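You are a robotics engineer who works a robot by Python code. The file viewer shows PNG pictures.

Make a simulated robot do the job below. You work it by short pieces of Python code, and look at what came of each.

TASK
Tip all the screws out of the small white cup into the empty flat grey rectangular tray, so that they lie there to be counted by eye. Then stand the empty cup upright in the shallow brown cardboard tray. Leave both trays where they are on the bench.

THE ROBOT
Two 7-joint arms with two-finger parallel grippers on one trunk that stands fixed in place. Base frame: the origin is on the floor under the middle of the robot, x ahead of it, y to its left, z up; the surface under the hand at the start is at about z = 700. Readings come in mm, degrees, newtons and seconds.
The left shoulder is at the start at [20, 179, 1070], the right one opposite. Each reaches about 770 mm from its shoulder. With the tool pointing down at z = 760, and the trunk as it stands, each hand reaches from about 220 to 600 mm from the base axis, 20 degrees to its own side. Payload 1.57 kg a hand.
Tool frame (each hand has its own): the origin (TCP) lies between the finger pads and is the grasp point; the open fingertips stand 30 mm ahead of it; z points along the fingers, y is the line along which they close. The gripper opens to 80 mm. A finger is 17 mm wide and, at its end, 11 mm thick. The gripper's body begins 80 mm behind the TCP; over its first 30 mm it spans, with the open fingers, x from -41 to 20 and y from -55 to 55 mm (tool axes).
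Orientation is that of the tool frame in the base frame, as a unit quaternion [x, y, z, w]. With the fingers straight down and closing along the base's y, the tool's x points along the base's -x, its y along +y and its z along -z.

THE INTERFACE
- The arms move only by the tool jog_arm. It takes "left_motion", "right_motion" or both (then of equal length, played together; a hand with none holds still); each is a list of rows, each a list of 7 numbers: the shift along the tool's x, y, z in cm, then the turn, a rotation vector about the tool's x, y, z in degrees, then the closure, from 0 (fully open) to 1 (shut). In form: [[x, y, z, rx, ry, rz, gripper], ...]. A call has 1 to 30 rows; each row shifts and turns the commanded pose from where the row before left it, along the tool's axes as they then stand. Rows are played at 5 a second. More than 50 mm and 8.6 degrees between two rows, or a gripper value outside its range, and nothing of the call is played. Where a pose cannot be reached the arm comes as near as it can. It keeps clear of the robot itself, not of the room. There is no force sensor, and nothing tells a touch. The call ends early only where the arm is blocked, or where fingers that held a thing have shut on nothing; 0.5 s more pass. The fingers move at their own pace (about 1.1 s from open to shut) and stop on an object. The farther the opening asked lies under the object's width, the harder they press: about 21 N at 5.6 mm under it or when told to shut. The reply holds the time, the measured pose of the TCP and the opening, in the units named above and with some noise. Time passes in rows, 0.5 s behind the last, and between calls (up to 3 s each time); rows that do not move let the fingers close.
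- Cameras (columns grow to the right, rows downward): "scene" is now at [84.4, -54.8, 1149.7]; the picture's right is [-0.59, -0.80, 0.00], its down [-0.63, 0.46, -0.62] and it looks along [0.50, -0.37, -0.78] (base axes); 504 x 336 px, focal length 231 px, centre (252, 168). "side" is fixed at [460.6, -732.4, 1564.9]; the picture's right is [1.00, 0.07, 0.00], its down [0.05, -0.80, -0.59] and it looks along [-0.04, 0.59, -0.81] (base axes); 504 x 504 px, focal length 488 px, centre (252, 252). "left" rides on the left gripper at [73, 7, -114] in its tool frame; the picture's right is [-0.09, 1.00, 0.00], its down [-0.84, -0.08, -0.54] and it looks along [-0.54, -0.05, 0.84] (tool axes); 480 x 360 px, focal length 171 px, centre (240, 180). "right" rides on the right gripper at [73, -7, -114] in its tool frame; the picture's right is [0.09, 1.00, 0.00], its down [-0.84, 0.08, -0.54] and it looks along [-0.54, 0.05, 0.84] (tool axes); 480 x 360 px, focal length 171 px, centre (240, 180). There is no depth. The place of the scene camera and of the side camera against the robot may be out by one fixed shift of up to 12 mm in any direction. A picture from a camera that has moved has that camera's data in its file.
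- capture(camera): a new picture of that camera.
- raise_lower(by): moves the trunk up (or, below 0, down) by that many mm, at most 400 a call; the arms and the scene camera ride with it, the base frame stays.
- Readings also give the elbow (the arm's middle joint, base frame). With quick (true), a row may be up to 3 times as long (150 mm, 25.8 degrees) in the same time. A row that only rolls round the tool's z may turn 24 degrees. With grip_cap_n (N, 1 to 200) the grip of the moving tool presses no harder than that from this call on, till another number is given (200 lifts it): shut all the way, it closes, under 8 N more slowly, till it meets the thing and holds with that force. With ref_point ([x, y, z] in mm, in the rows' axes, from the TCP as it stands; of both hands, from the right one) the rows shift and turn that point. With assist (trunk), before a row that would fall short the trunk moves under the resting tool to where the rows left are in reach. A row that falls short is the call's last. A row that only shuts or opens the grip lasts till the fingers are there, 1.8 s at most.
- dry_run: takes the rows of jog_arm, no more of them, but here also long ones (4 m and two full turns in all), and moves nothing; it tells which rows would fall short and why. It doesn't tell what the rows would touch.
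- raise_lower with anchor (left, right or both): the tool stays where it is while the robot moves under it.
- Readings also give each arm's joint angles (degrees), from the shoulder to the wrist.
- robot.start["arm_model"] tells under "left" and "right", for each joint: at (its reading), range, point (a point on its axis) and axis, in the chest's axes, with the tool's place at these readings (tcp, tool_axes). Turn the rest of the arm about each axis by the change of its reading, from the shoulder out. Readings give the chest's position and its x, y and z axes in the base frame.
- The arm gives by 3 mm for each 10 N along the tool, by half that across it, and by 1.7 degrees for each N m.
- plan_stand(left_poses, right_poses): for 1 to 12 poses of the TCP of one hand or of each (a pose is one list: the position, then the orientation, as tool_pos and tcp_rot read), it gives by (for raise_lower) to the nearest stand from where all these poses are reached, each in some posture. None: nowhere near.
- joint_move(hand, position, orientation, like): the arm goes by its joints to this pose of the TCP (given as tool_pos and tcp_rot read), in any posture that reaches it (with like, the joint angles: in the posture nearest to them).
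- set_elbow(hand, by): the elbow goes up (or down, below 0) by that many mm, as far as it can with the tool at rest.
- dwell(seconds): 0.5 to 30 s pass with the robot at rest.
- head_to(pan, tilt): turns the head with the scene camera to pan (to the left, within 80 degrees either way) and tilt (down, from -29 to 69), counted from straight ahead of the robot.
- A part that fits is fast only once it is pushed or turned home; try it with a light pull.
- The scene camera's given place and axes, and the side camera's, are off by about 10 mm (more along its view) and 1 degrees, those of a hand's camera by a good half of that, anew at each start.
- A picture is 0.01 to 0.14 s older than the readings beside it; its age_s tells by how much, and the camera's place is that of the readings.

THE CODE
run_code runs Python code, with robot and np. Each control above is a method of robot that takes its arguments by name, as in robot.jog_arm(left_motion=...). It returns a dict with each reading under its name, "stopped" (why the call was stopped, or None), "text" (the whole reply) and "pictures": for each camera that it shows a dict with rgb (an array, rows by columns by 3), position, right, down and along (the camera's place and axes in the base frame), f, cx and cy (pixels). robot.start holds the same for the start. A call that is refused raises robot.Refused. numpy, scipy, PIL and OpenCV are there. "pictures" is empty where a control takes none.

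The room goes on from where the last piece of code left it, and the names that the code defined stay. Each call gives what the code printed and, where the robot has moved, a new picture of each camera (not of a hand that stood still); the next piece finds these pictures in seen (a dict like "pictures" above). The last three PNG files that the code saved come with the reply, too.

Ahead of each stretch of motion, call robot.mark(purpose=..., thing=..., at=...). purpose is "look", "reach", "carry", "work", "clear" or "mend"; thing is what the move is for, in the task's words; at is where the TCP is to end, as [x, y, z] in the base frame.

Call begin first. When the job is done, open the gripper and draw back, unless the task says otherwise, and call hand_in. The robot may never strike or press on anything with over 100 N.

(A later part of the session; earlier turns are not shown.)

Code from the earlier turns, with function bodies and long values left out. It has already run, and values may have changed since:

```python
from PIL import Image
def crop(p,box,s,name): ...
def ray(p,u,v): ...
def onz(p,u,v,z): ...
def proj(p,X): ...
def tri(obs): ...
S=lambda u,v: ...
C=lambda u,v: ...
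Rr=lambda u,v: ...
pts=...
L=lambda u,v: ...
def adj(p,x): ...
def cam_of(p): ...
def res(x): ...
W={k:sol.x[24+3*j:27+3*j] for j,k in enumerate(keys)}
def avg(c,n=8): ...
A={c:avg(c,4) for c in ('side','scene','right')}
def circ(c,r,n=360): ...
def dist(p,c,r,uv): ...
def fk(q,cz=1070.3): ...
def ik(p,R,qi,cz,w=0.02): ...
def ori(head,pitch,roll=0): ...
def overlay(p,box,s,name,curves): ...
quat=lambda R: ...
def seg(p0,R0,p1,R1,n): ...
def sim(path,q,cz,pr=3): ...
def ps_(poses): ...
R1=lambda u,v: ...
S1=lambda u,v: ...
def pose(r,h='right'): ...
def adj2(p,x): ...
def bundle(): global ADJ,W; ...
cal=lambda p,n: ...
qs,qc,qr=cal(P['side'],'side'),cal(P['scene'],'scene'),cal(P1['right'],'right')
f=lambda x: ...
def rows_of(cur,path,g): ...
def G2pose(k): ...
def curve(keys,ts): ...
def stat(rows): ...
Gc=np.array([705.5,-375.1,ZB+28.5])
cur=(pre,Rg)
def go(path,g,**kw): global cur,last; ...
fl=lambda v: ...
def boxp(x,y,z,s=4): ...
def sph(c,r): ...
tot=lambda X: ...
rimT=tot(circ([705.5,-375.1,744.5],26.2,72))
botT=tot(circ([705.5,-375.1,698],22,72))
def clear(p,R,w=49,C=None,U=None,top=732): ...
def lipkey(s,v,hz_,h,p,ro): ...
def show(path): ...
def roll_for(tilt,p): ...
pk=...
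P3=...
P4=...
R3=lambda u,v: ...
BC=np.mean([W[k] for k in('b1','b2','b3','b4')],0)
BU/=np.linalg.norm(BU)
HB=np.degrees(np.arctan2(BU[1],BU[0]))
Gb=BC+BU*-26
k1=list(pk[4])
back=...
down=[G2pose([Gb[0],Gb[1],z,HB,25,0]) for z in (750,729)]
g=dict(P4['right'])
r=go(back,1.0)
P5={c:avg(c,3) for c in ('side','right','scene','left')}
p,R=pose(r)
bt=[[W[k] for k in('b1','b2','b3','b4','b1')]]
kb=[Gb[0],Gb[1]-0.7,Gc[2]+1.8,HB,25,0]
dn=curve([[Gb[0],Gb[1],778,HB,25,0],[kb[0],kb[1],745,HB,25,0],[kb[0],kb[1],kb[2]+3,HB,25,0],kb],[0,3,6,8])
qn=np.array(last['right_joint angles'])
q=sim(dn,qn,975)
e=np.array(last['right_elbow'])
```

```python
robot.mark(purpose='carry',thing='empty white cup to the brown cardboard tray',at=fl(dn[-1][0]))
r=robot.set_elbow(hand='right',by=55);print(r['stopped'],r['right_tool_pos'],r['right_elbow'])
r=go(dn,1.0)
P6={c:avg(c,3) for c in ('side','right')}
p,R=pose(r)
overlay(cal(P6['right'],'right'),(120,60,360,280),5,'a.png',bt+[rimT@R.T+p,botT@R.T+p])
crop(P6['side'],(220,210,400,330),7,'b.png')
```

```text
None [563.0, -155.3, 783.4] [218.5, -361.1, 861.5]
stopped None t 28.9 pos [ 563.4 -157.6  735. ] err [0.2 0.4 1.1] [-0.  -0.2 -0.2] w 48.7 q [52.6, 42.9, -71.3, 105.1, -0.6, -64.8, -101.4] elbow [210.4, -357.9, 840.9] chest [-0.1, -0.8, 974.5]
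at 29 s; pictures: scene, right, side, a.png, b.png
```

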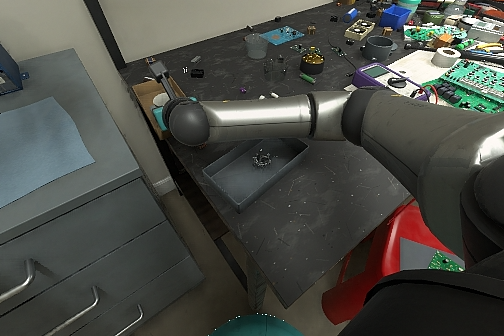

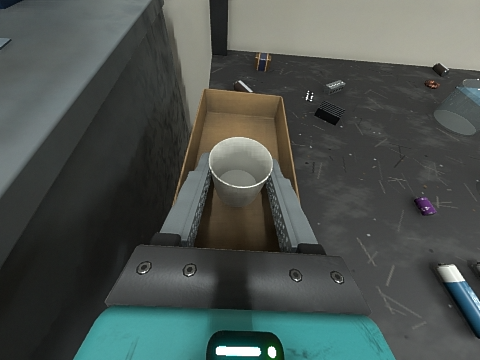

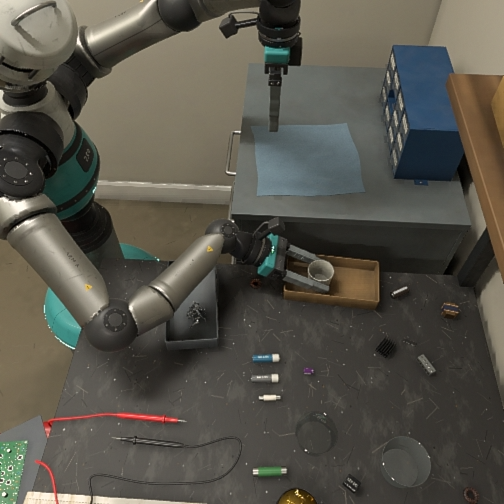

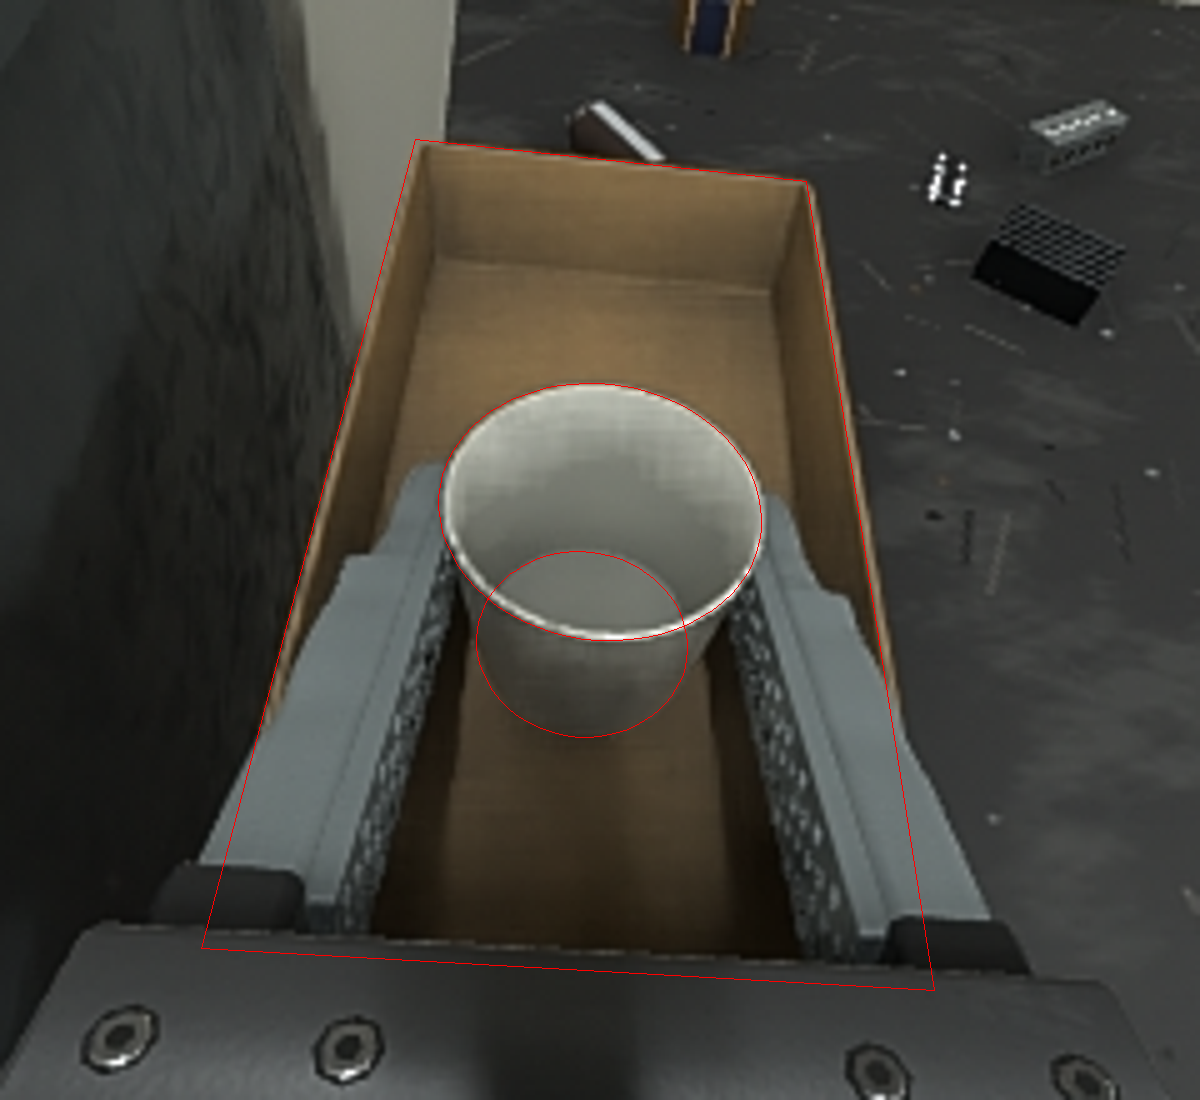

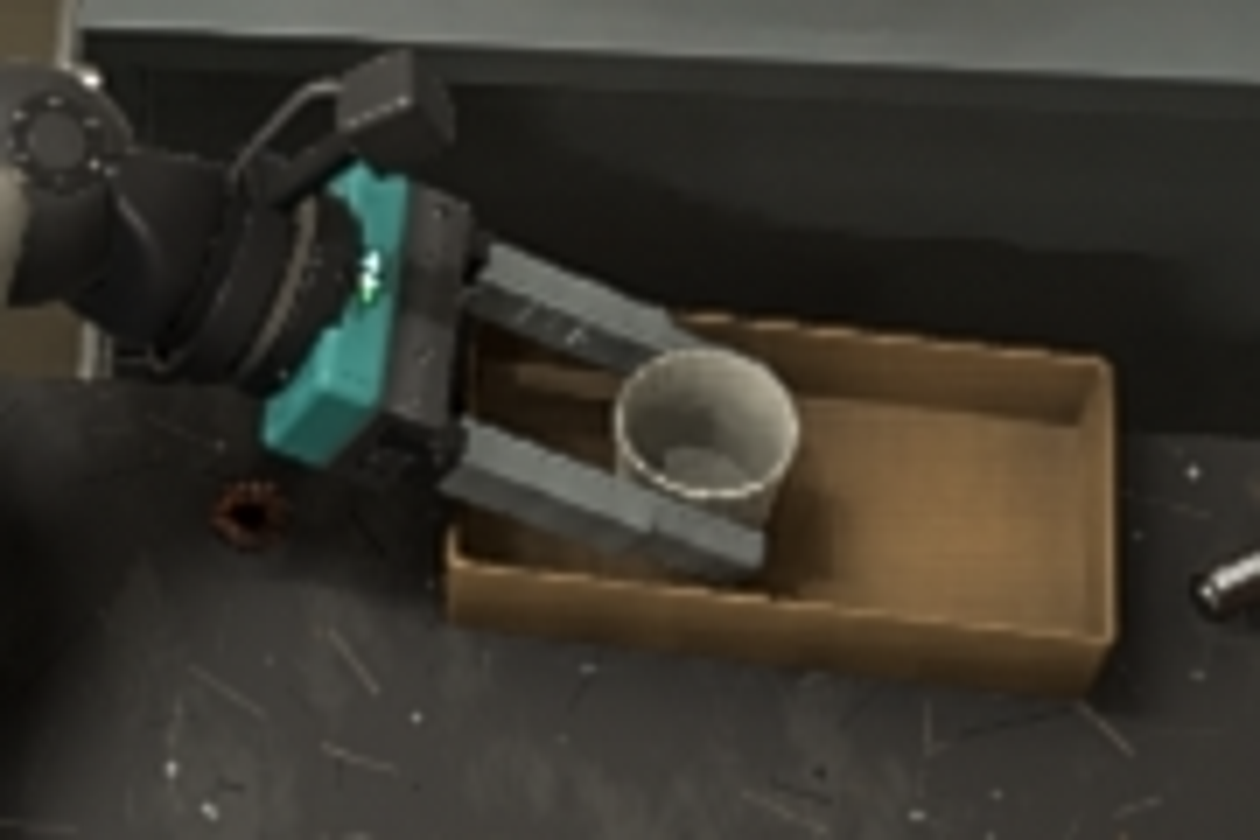

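```python
B0=np.array(kb[:3])
ret=curve([kb,list(B0-BU*22+[0,0,18])+[HB,25,0],list(B0-BU*48+[0,0,60])+[HB,25,0],list(B0-BU*75+[0,-25,150])+[HB,25,0]],[0,3,6,11])
print([clear(*a,59,BC,BU)['fing'] for a in ret[:7]])
print(robot.dry_run(right_motion=rows_of(cur,ret,0.26))['text'])
robot.mark(purpose='clear',thing='empty white cup',at=fl(ret[-1][0]))
r=go([cur]+ret,[0.26]*7+[0.15,0.05,0,0,0])
P7={c:avg(c,6) for c in ('side','right','scene','left')}
crop(P7['side'],(150,230,400,370),6,'a.png');crop(P7['scene'],(120,60,330,220),6,'b.png')
ims=[Image.fromarray(P7[c]['rgb'].astype(np.uint8)).crop(b).resize((600,600),Image.BICUBIC) for c,b in (('side',(172,290,222,340)),('scene',(243,139,283,179)),('left',(65,15,115,65)))]
o=Image.new('RGB',(1800,600));[o.paste(m,(600*i,0)) for i,m in enumerate(ims)];o.save('c.png')
```

```text
[(2, 18), (3, 24), (7, 32), (12, 43), (26, 58), (41, 74), (57, 90)]
every row is in reach
stopped None t 31.9 pos [ 487.1 -176.   884.3] err [-1.3  1.2  0.4] [ 0.  -0.2  0.1] w 79.7 q [63.9, 54.8, -60.8, 132.6, 21.1, -85.5, -109.0] elbow [194.7, -404.9, 903.9] chest [-0.2, -0.8, 974.5]
at 32 s; pictures: scene, right, side, a.png, b.png, c.png
```

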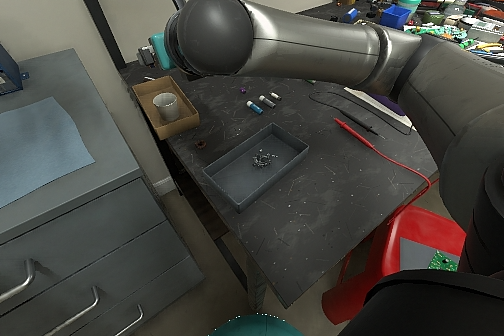

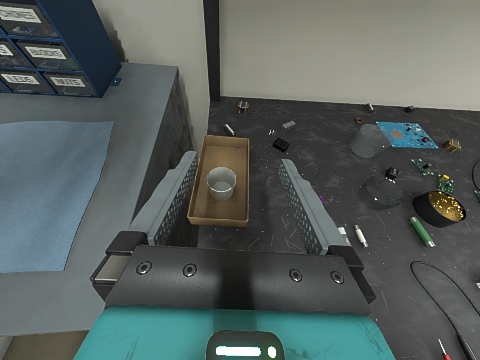

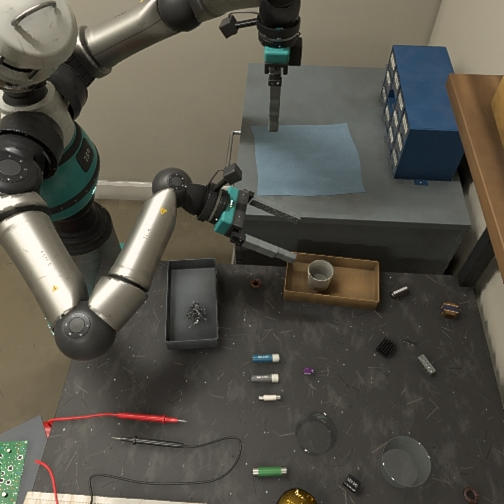

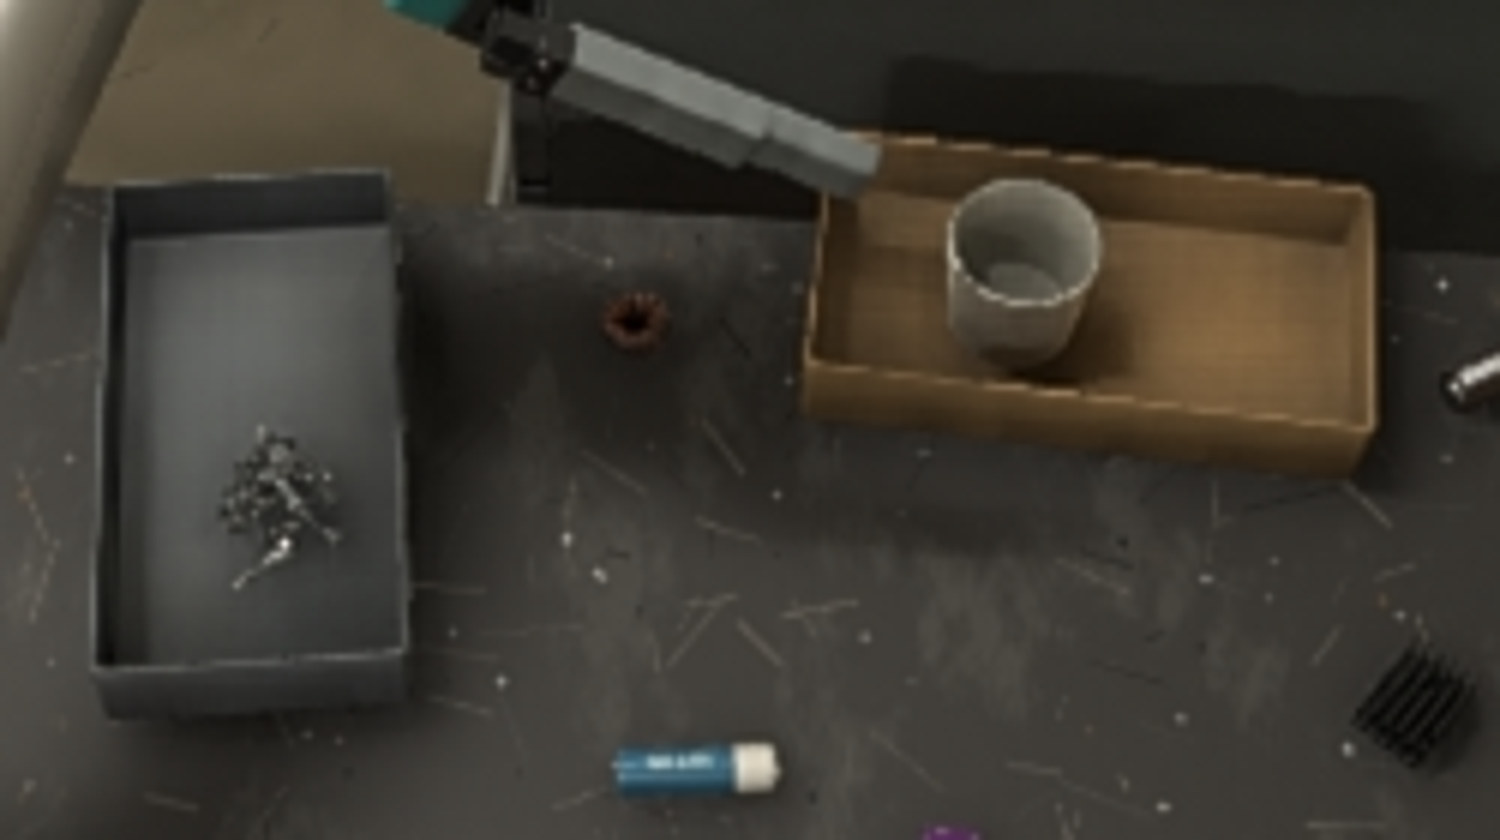

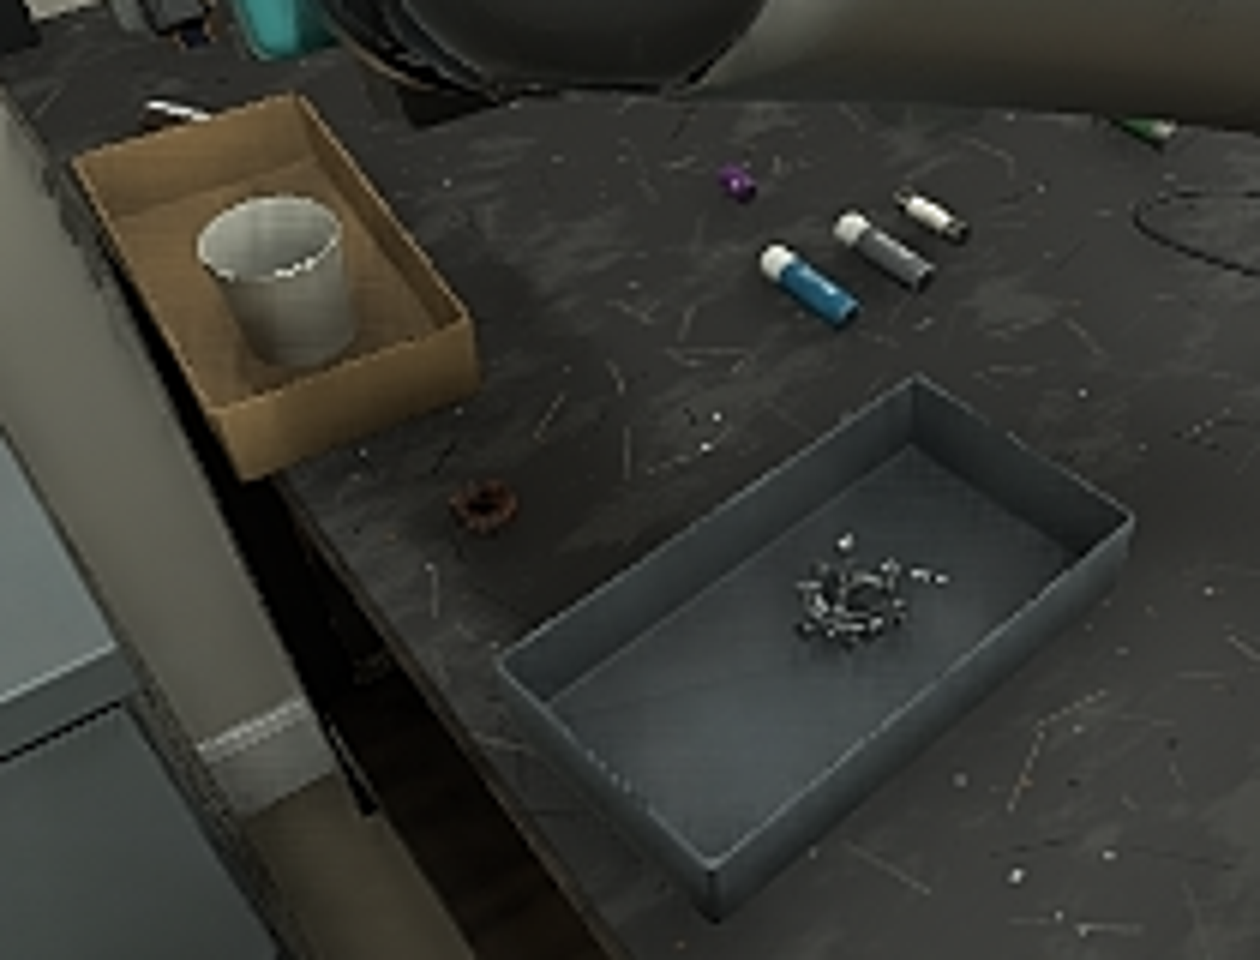

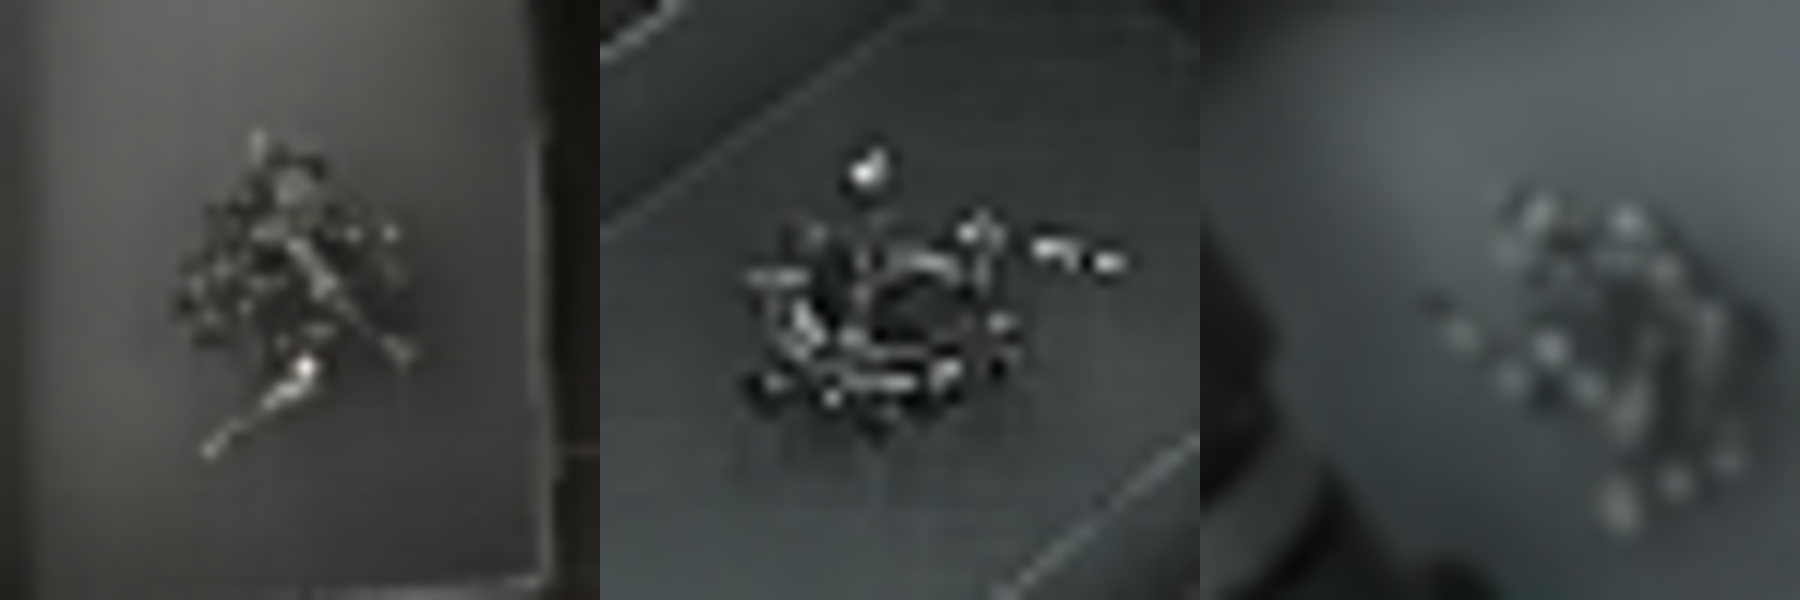

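```python
a=A['side']['rgb'];b=P7['side']['rgb'];b=b*np.median(a[300:,250:])/np.median(b[300:,250:])
crop({'rgb':np.clip(128+3*(b-a),0,255)},(0,230,504,504),3,'a.png')
crop(P7['right'],(170,120,280,240),8,'b.png')
```

```text
at 32 s; pictures: a.png, b.png
```

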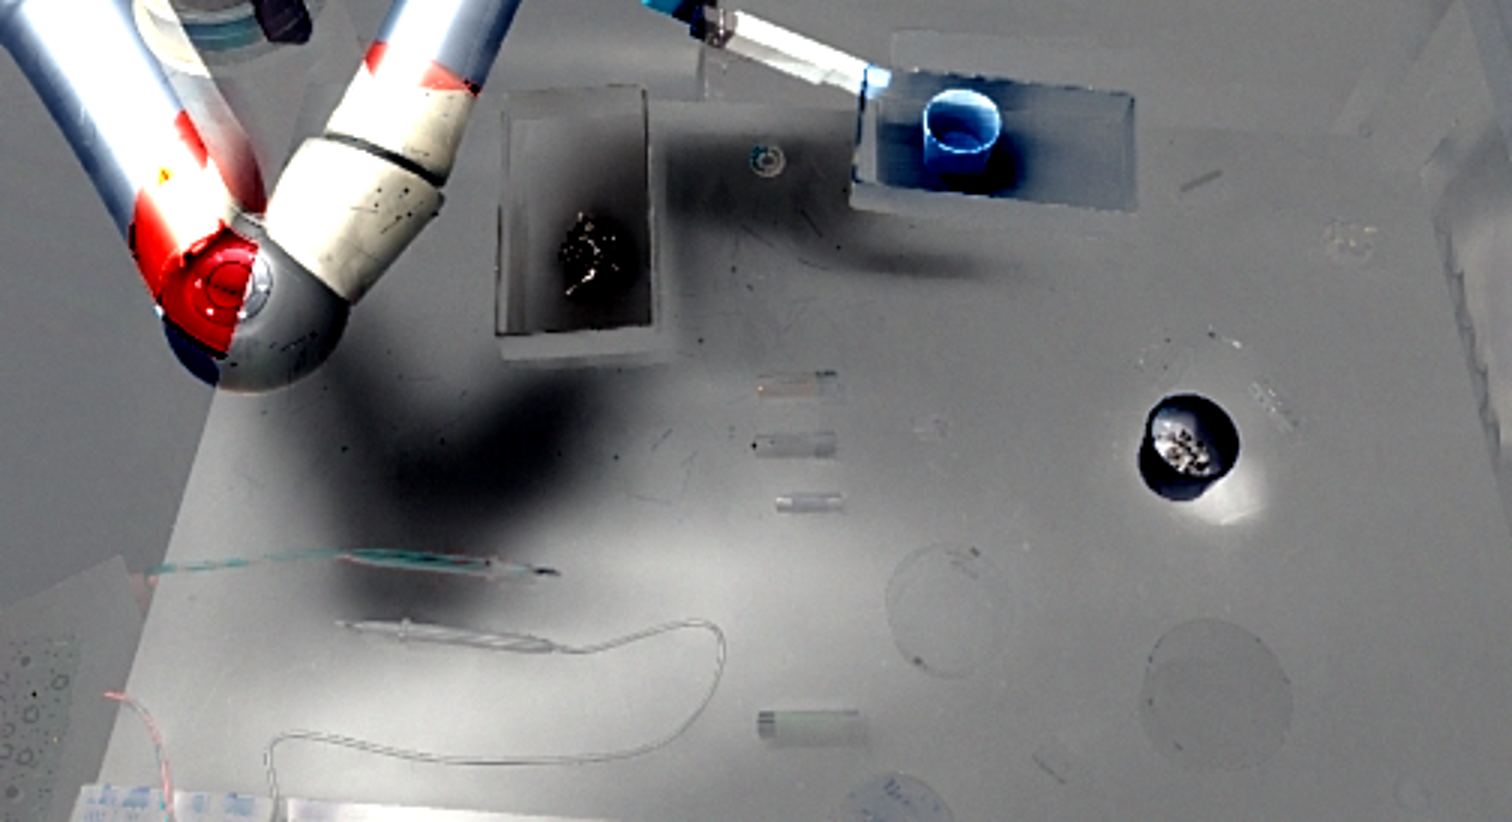

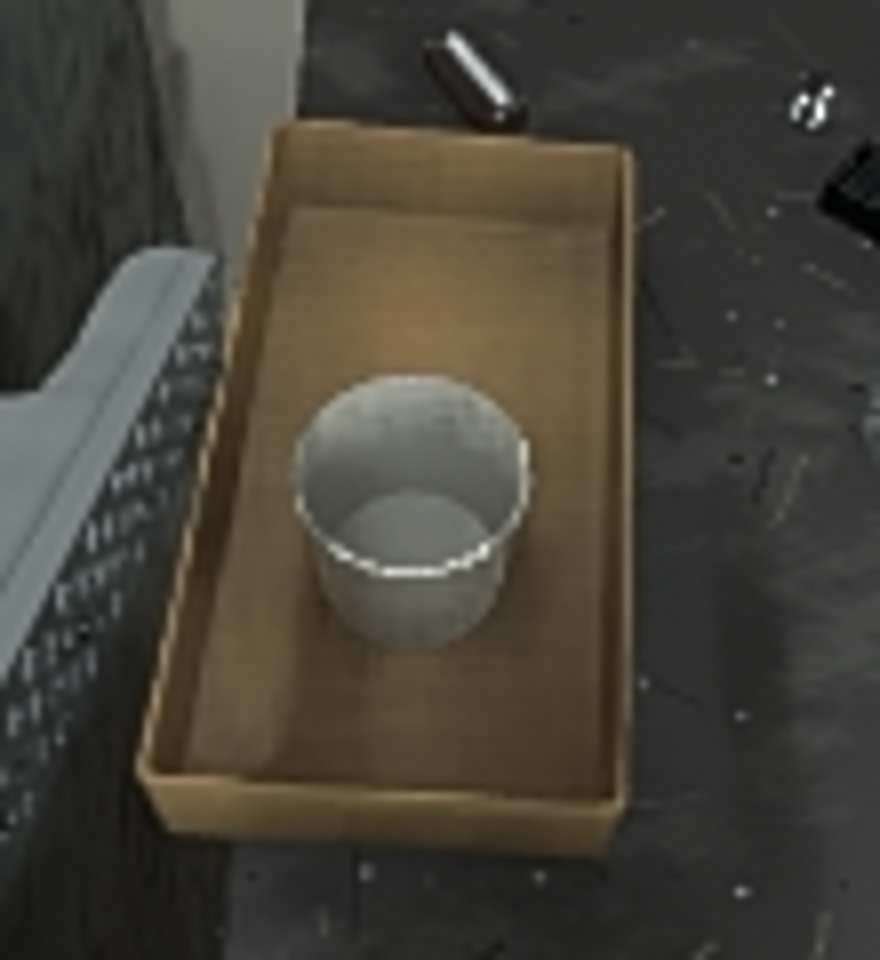

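Request:
hand_in()

```text
Handed in.
```

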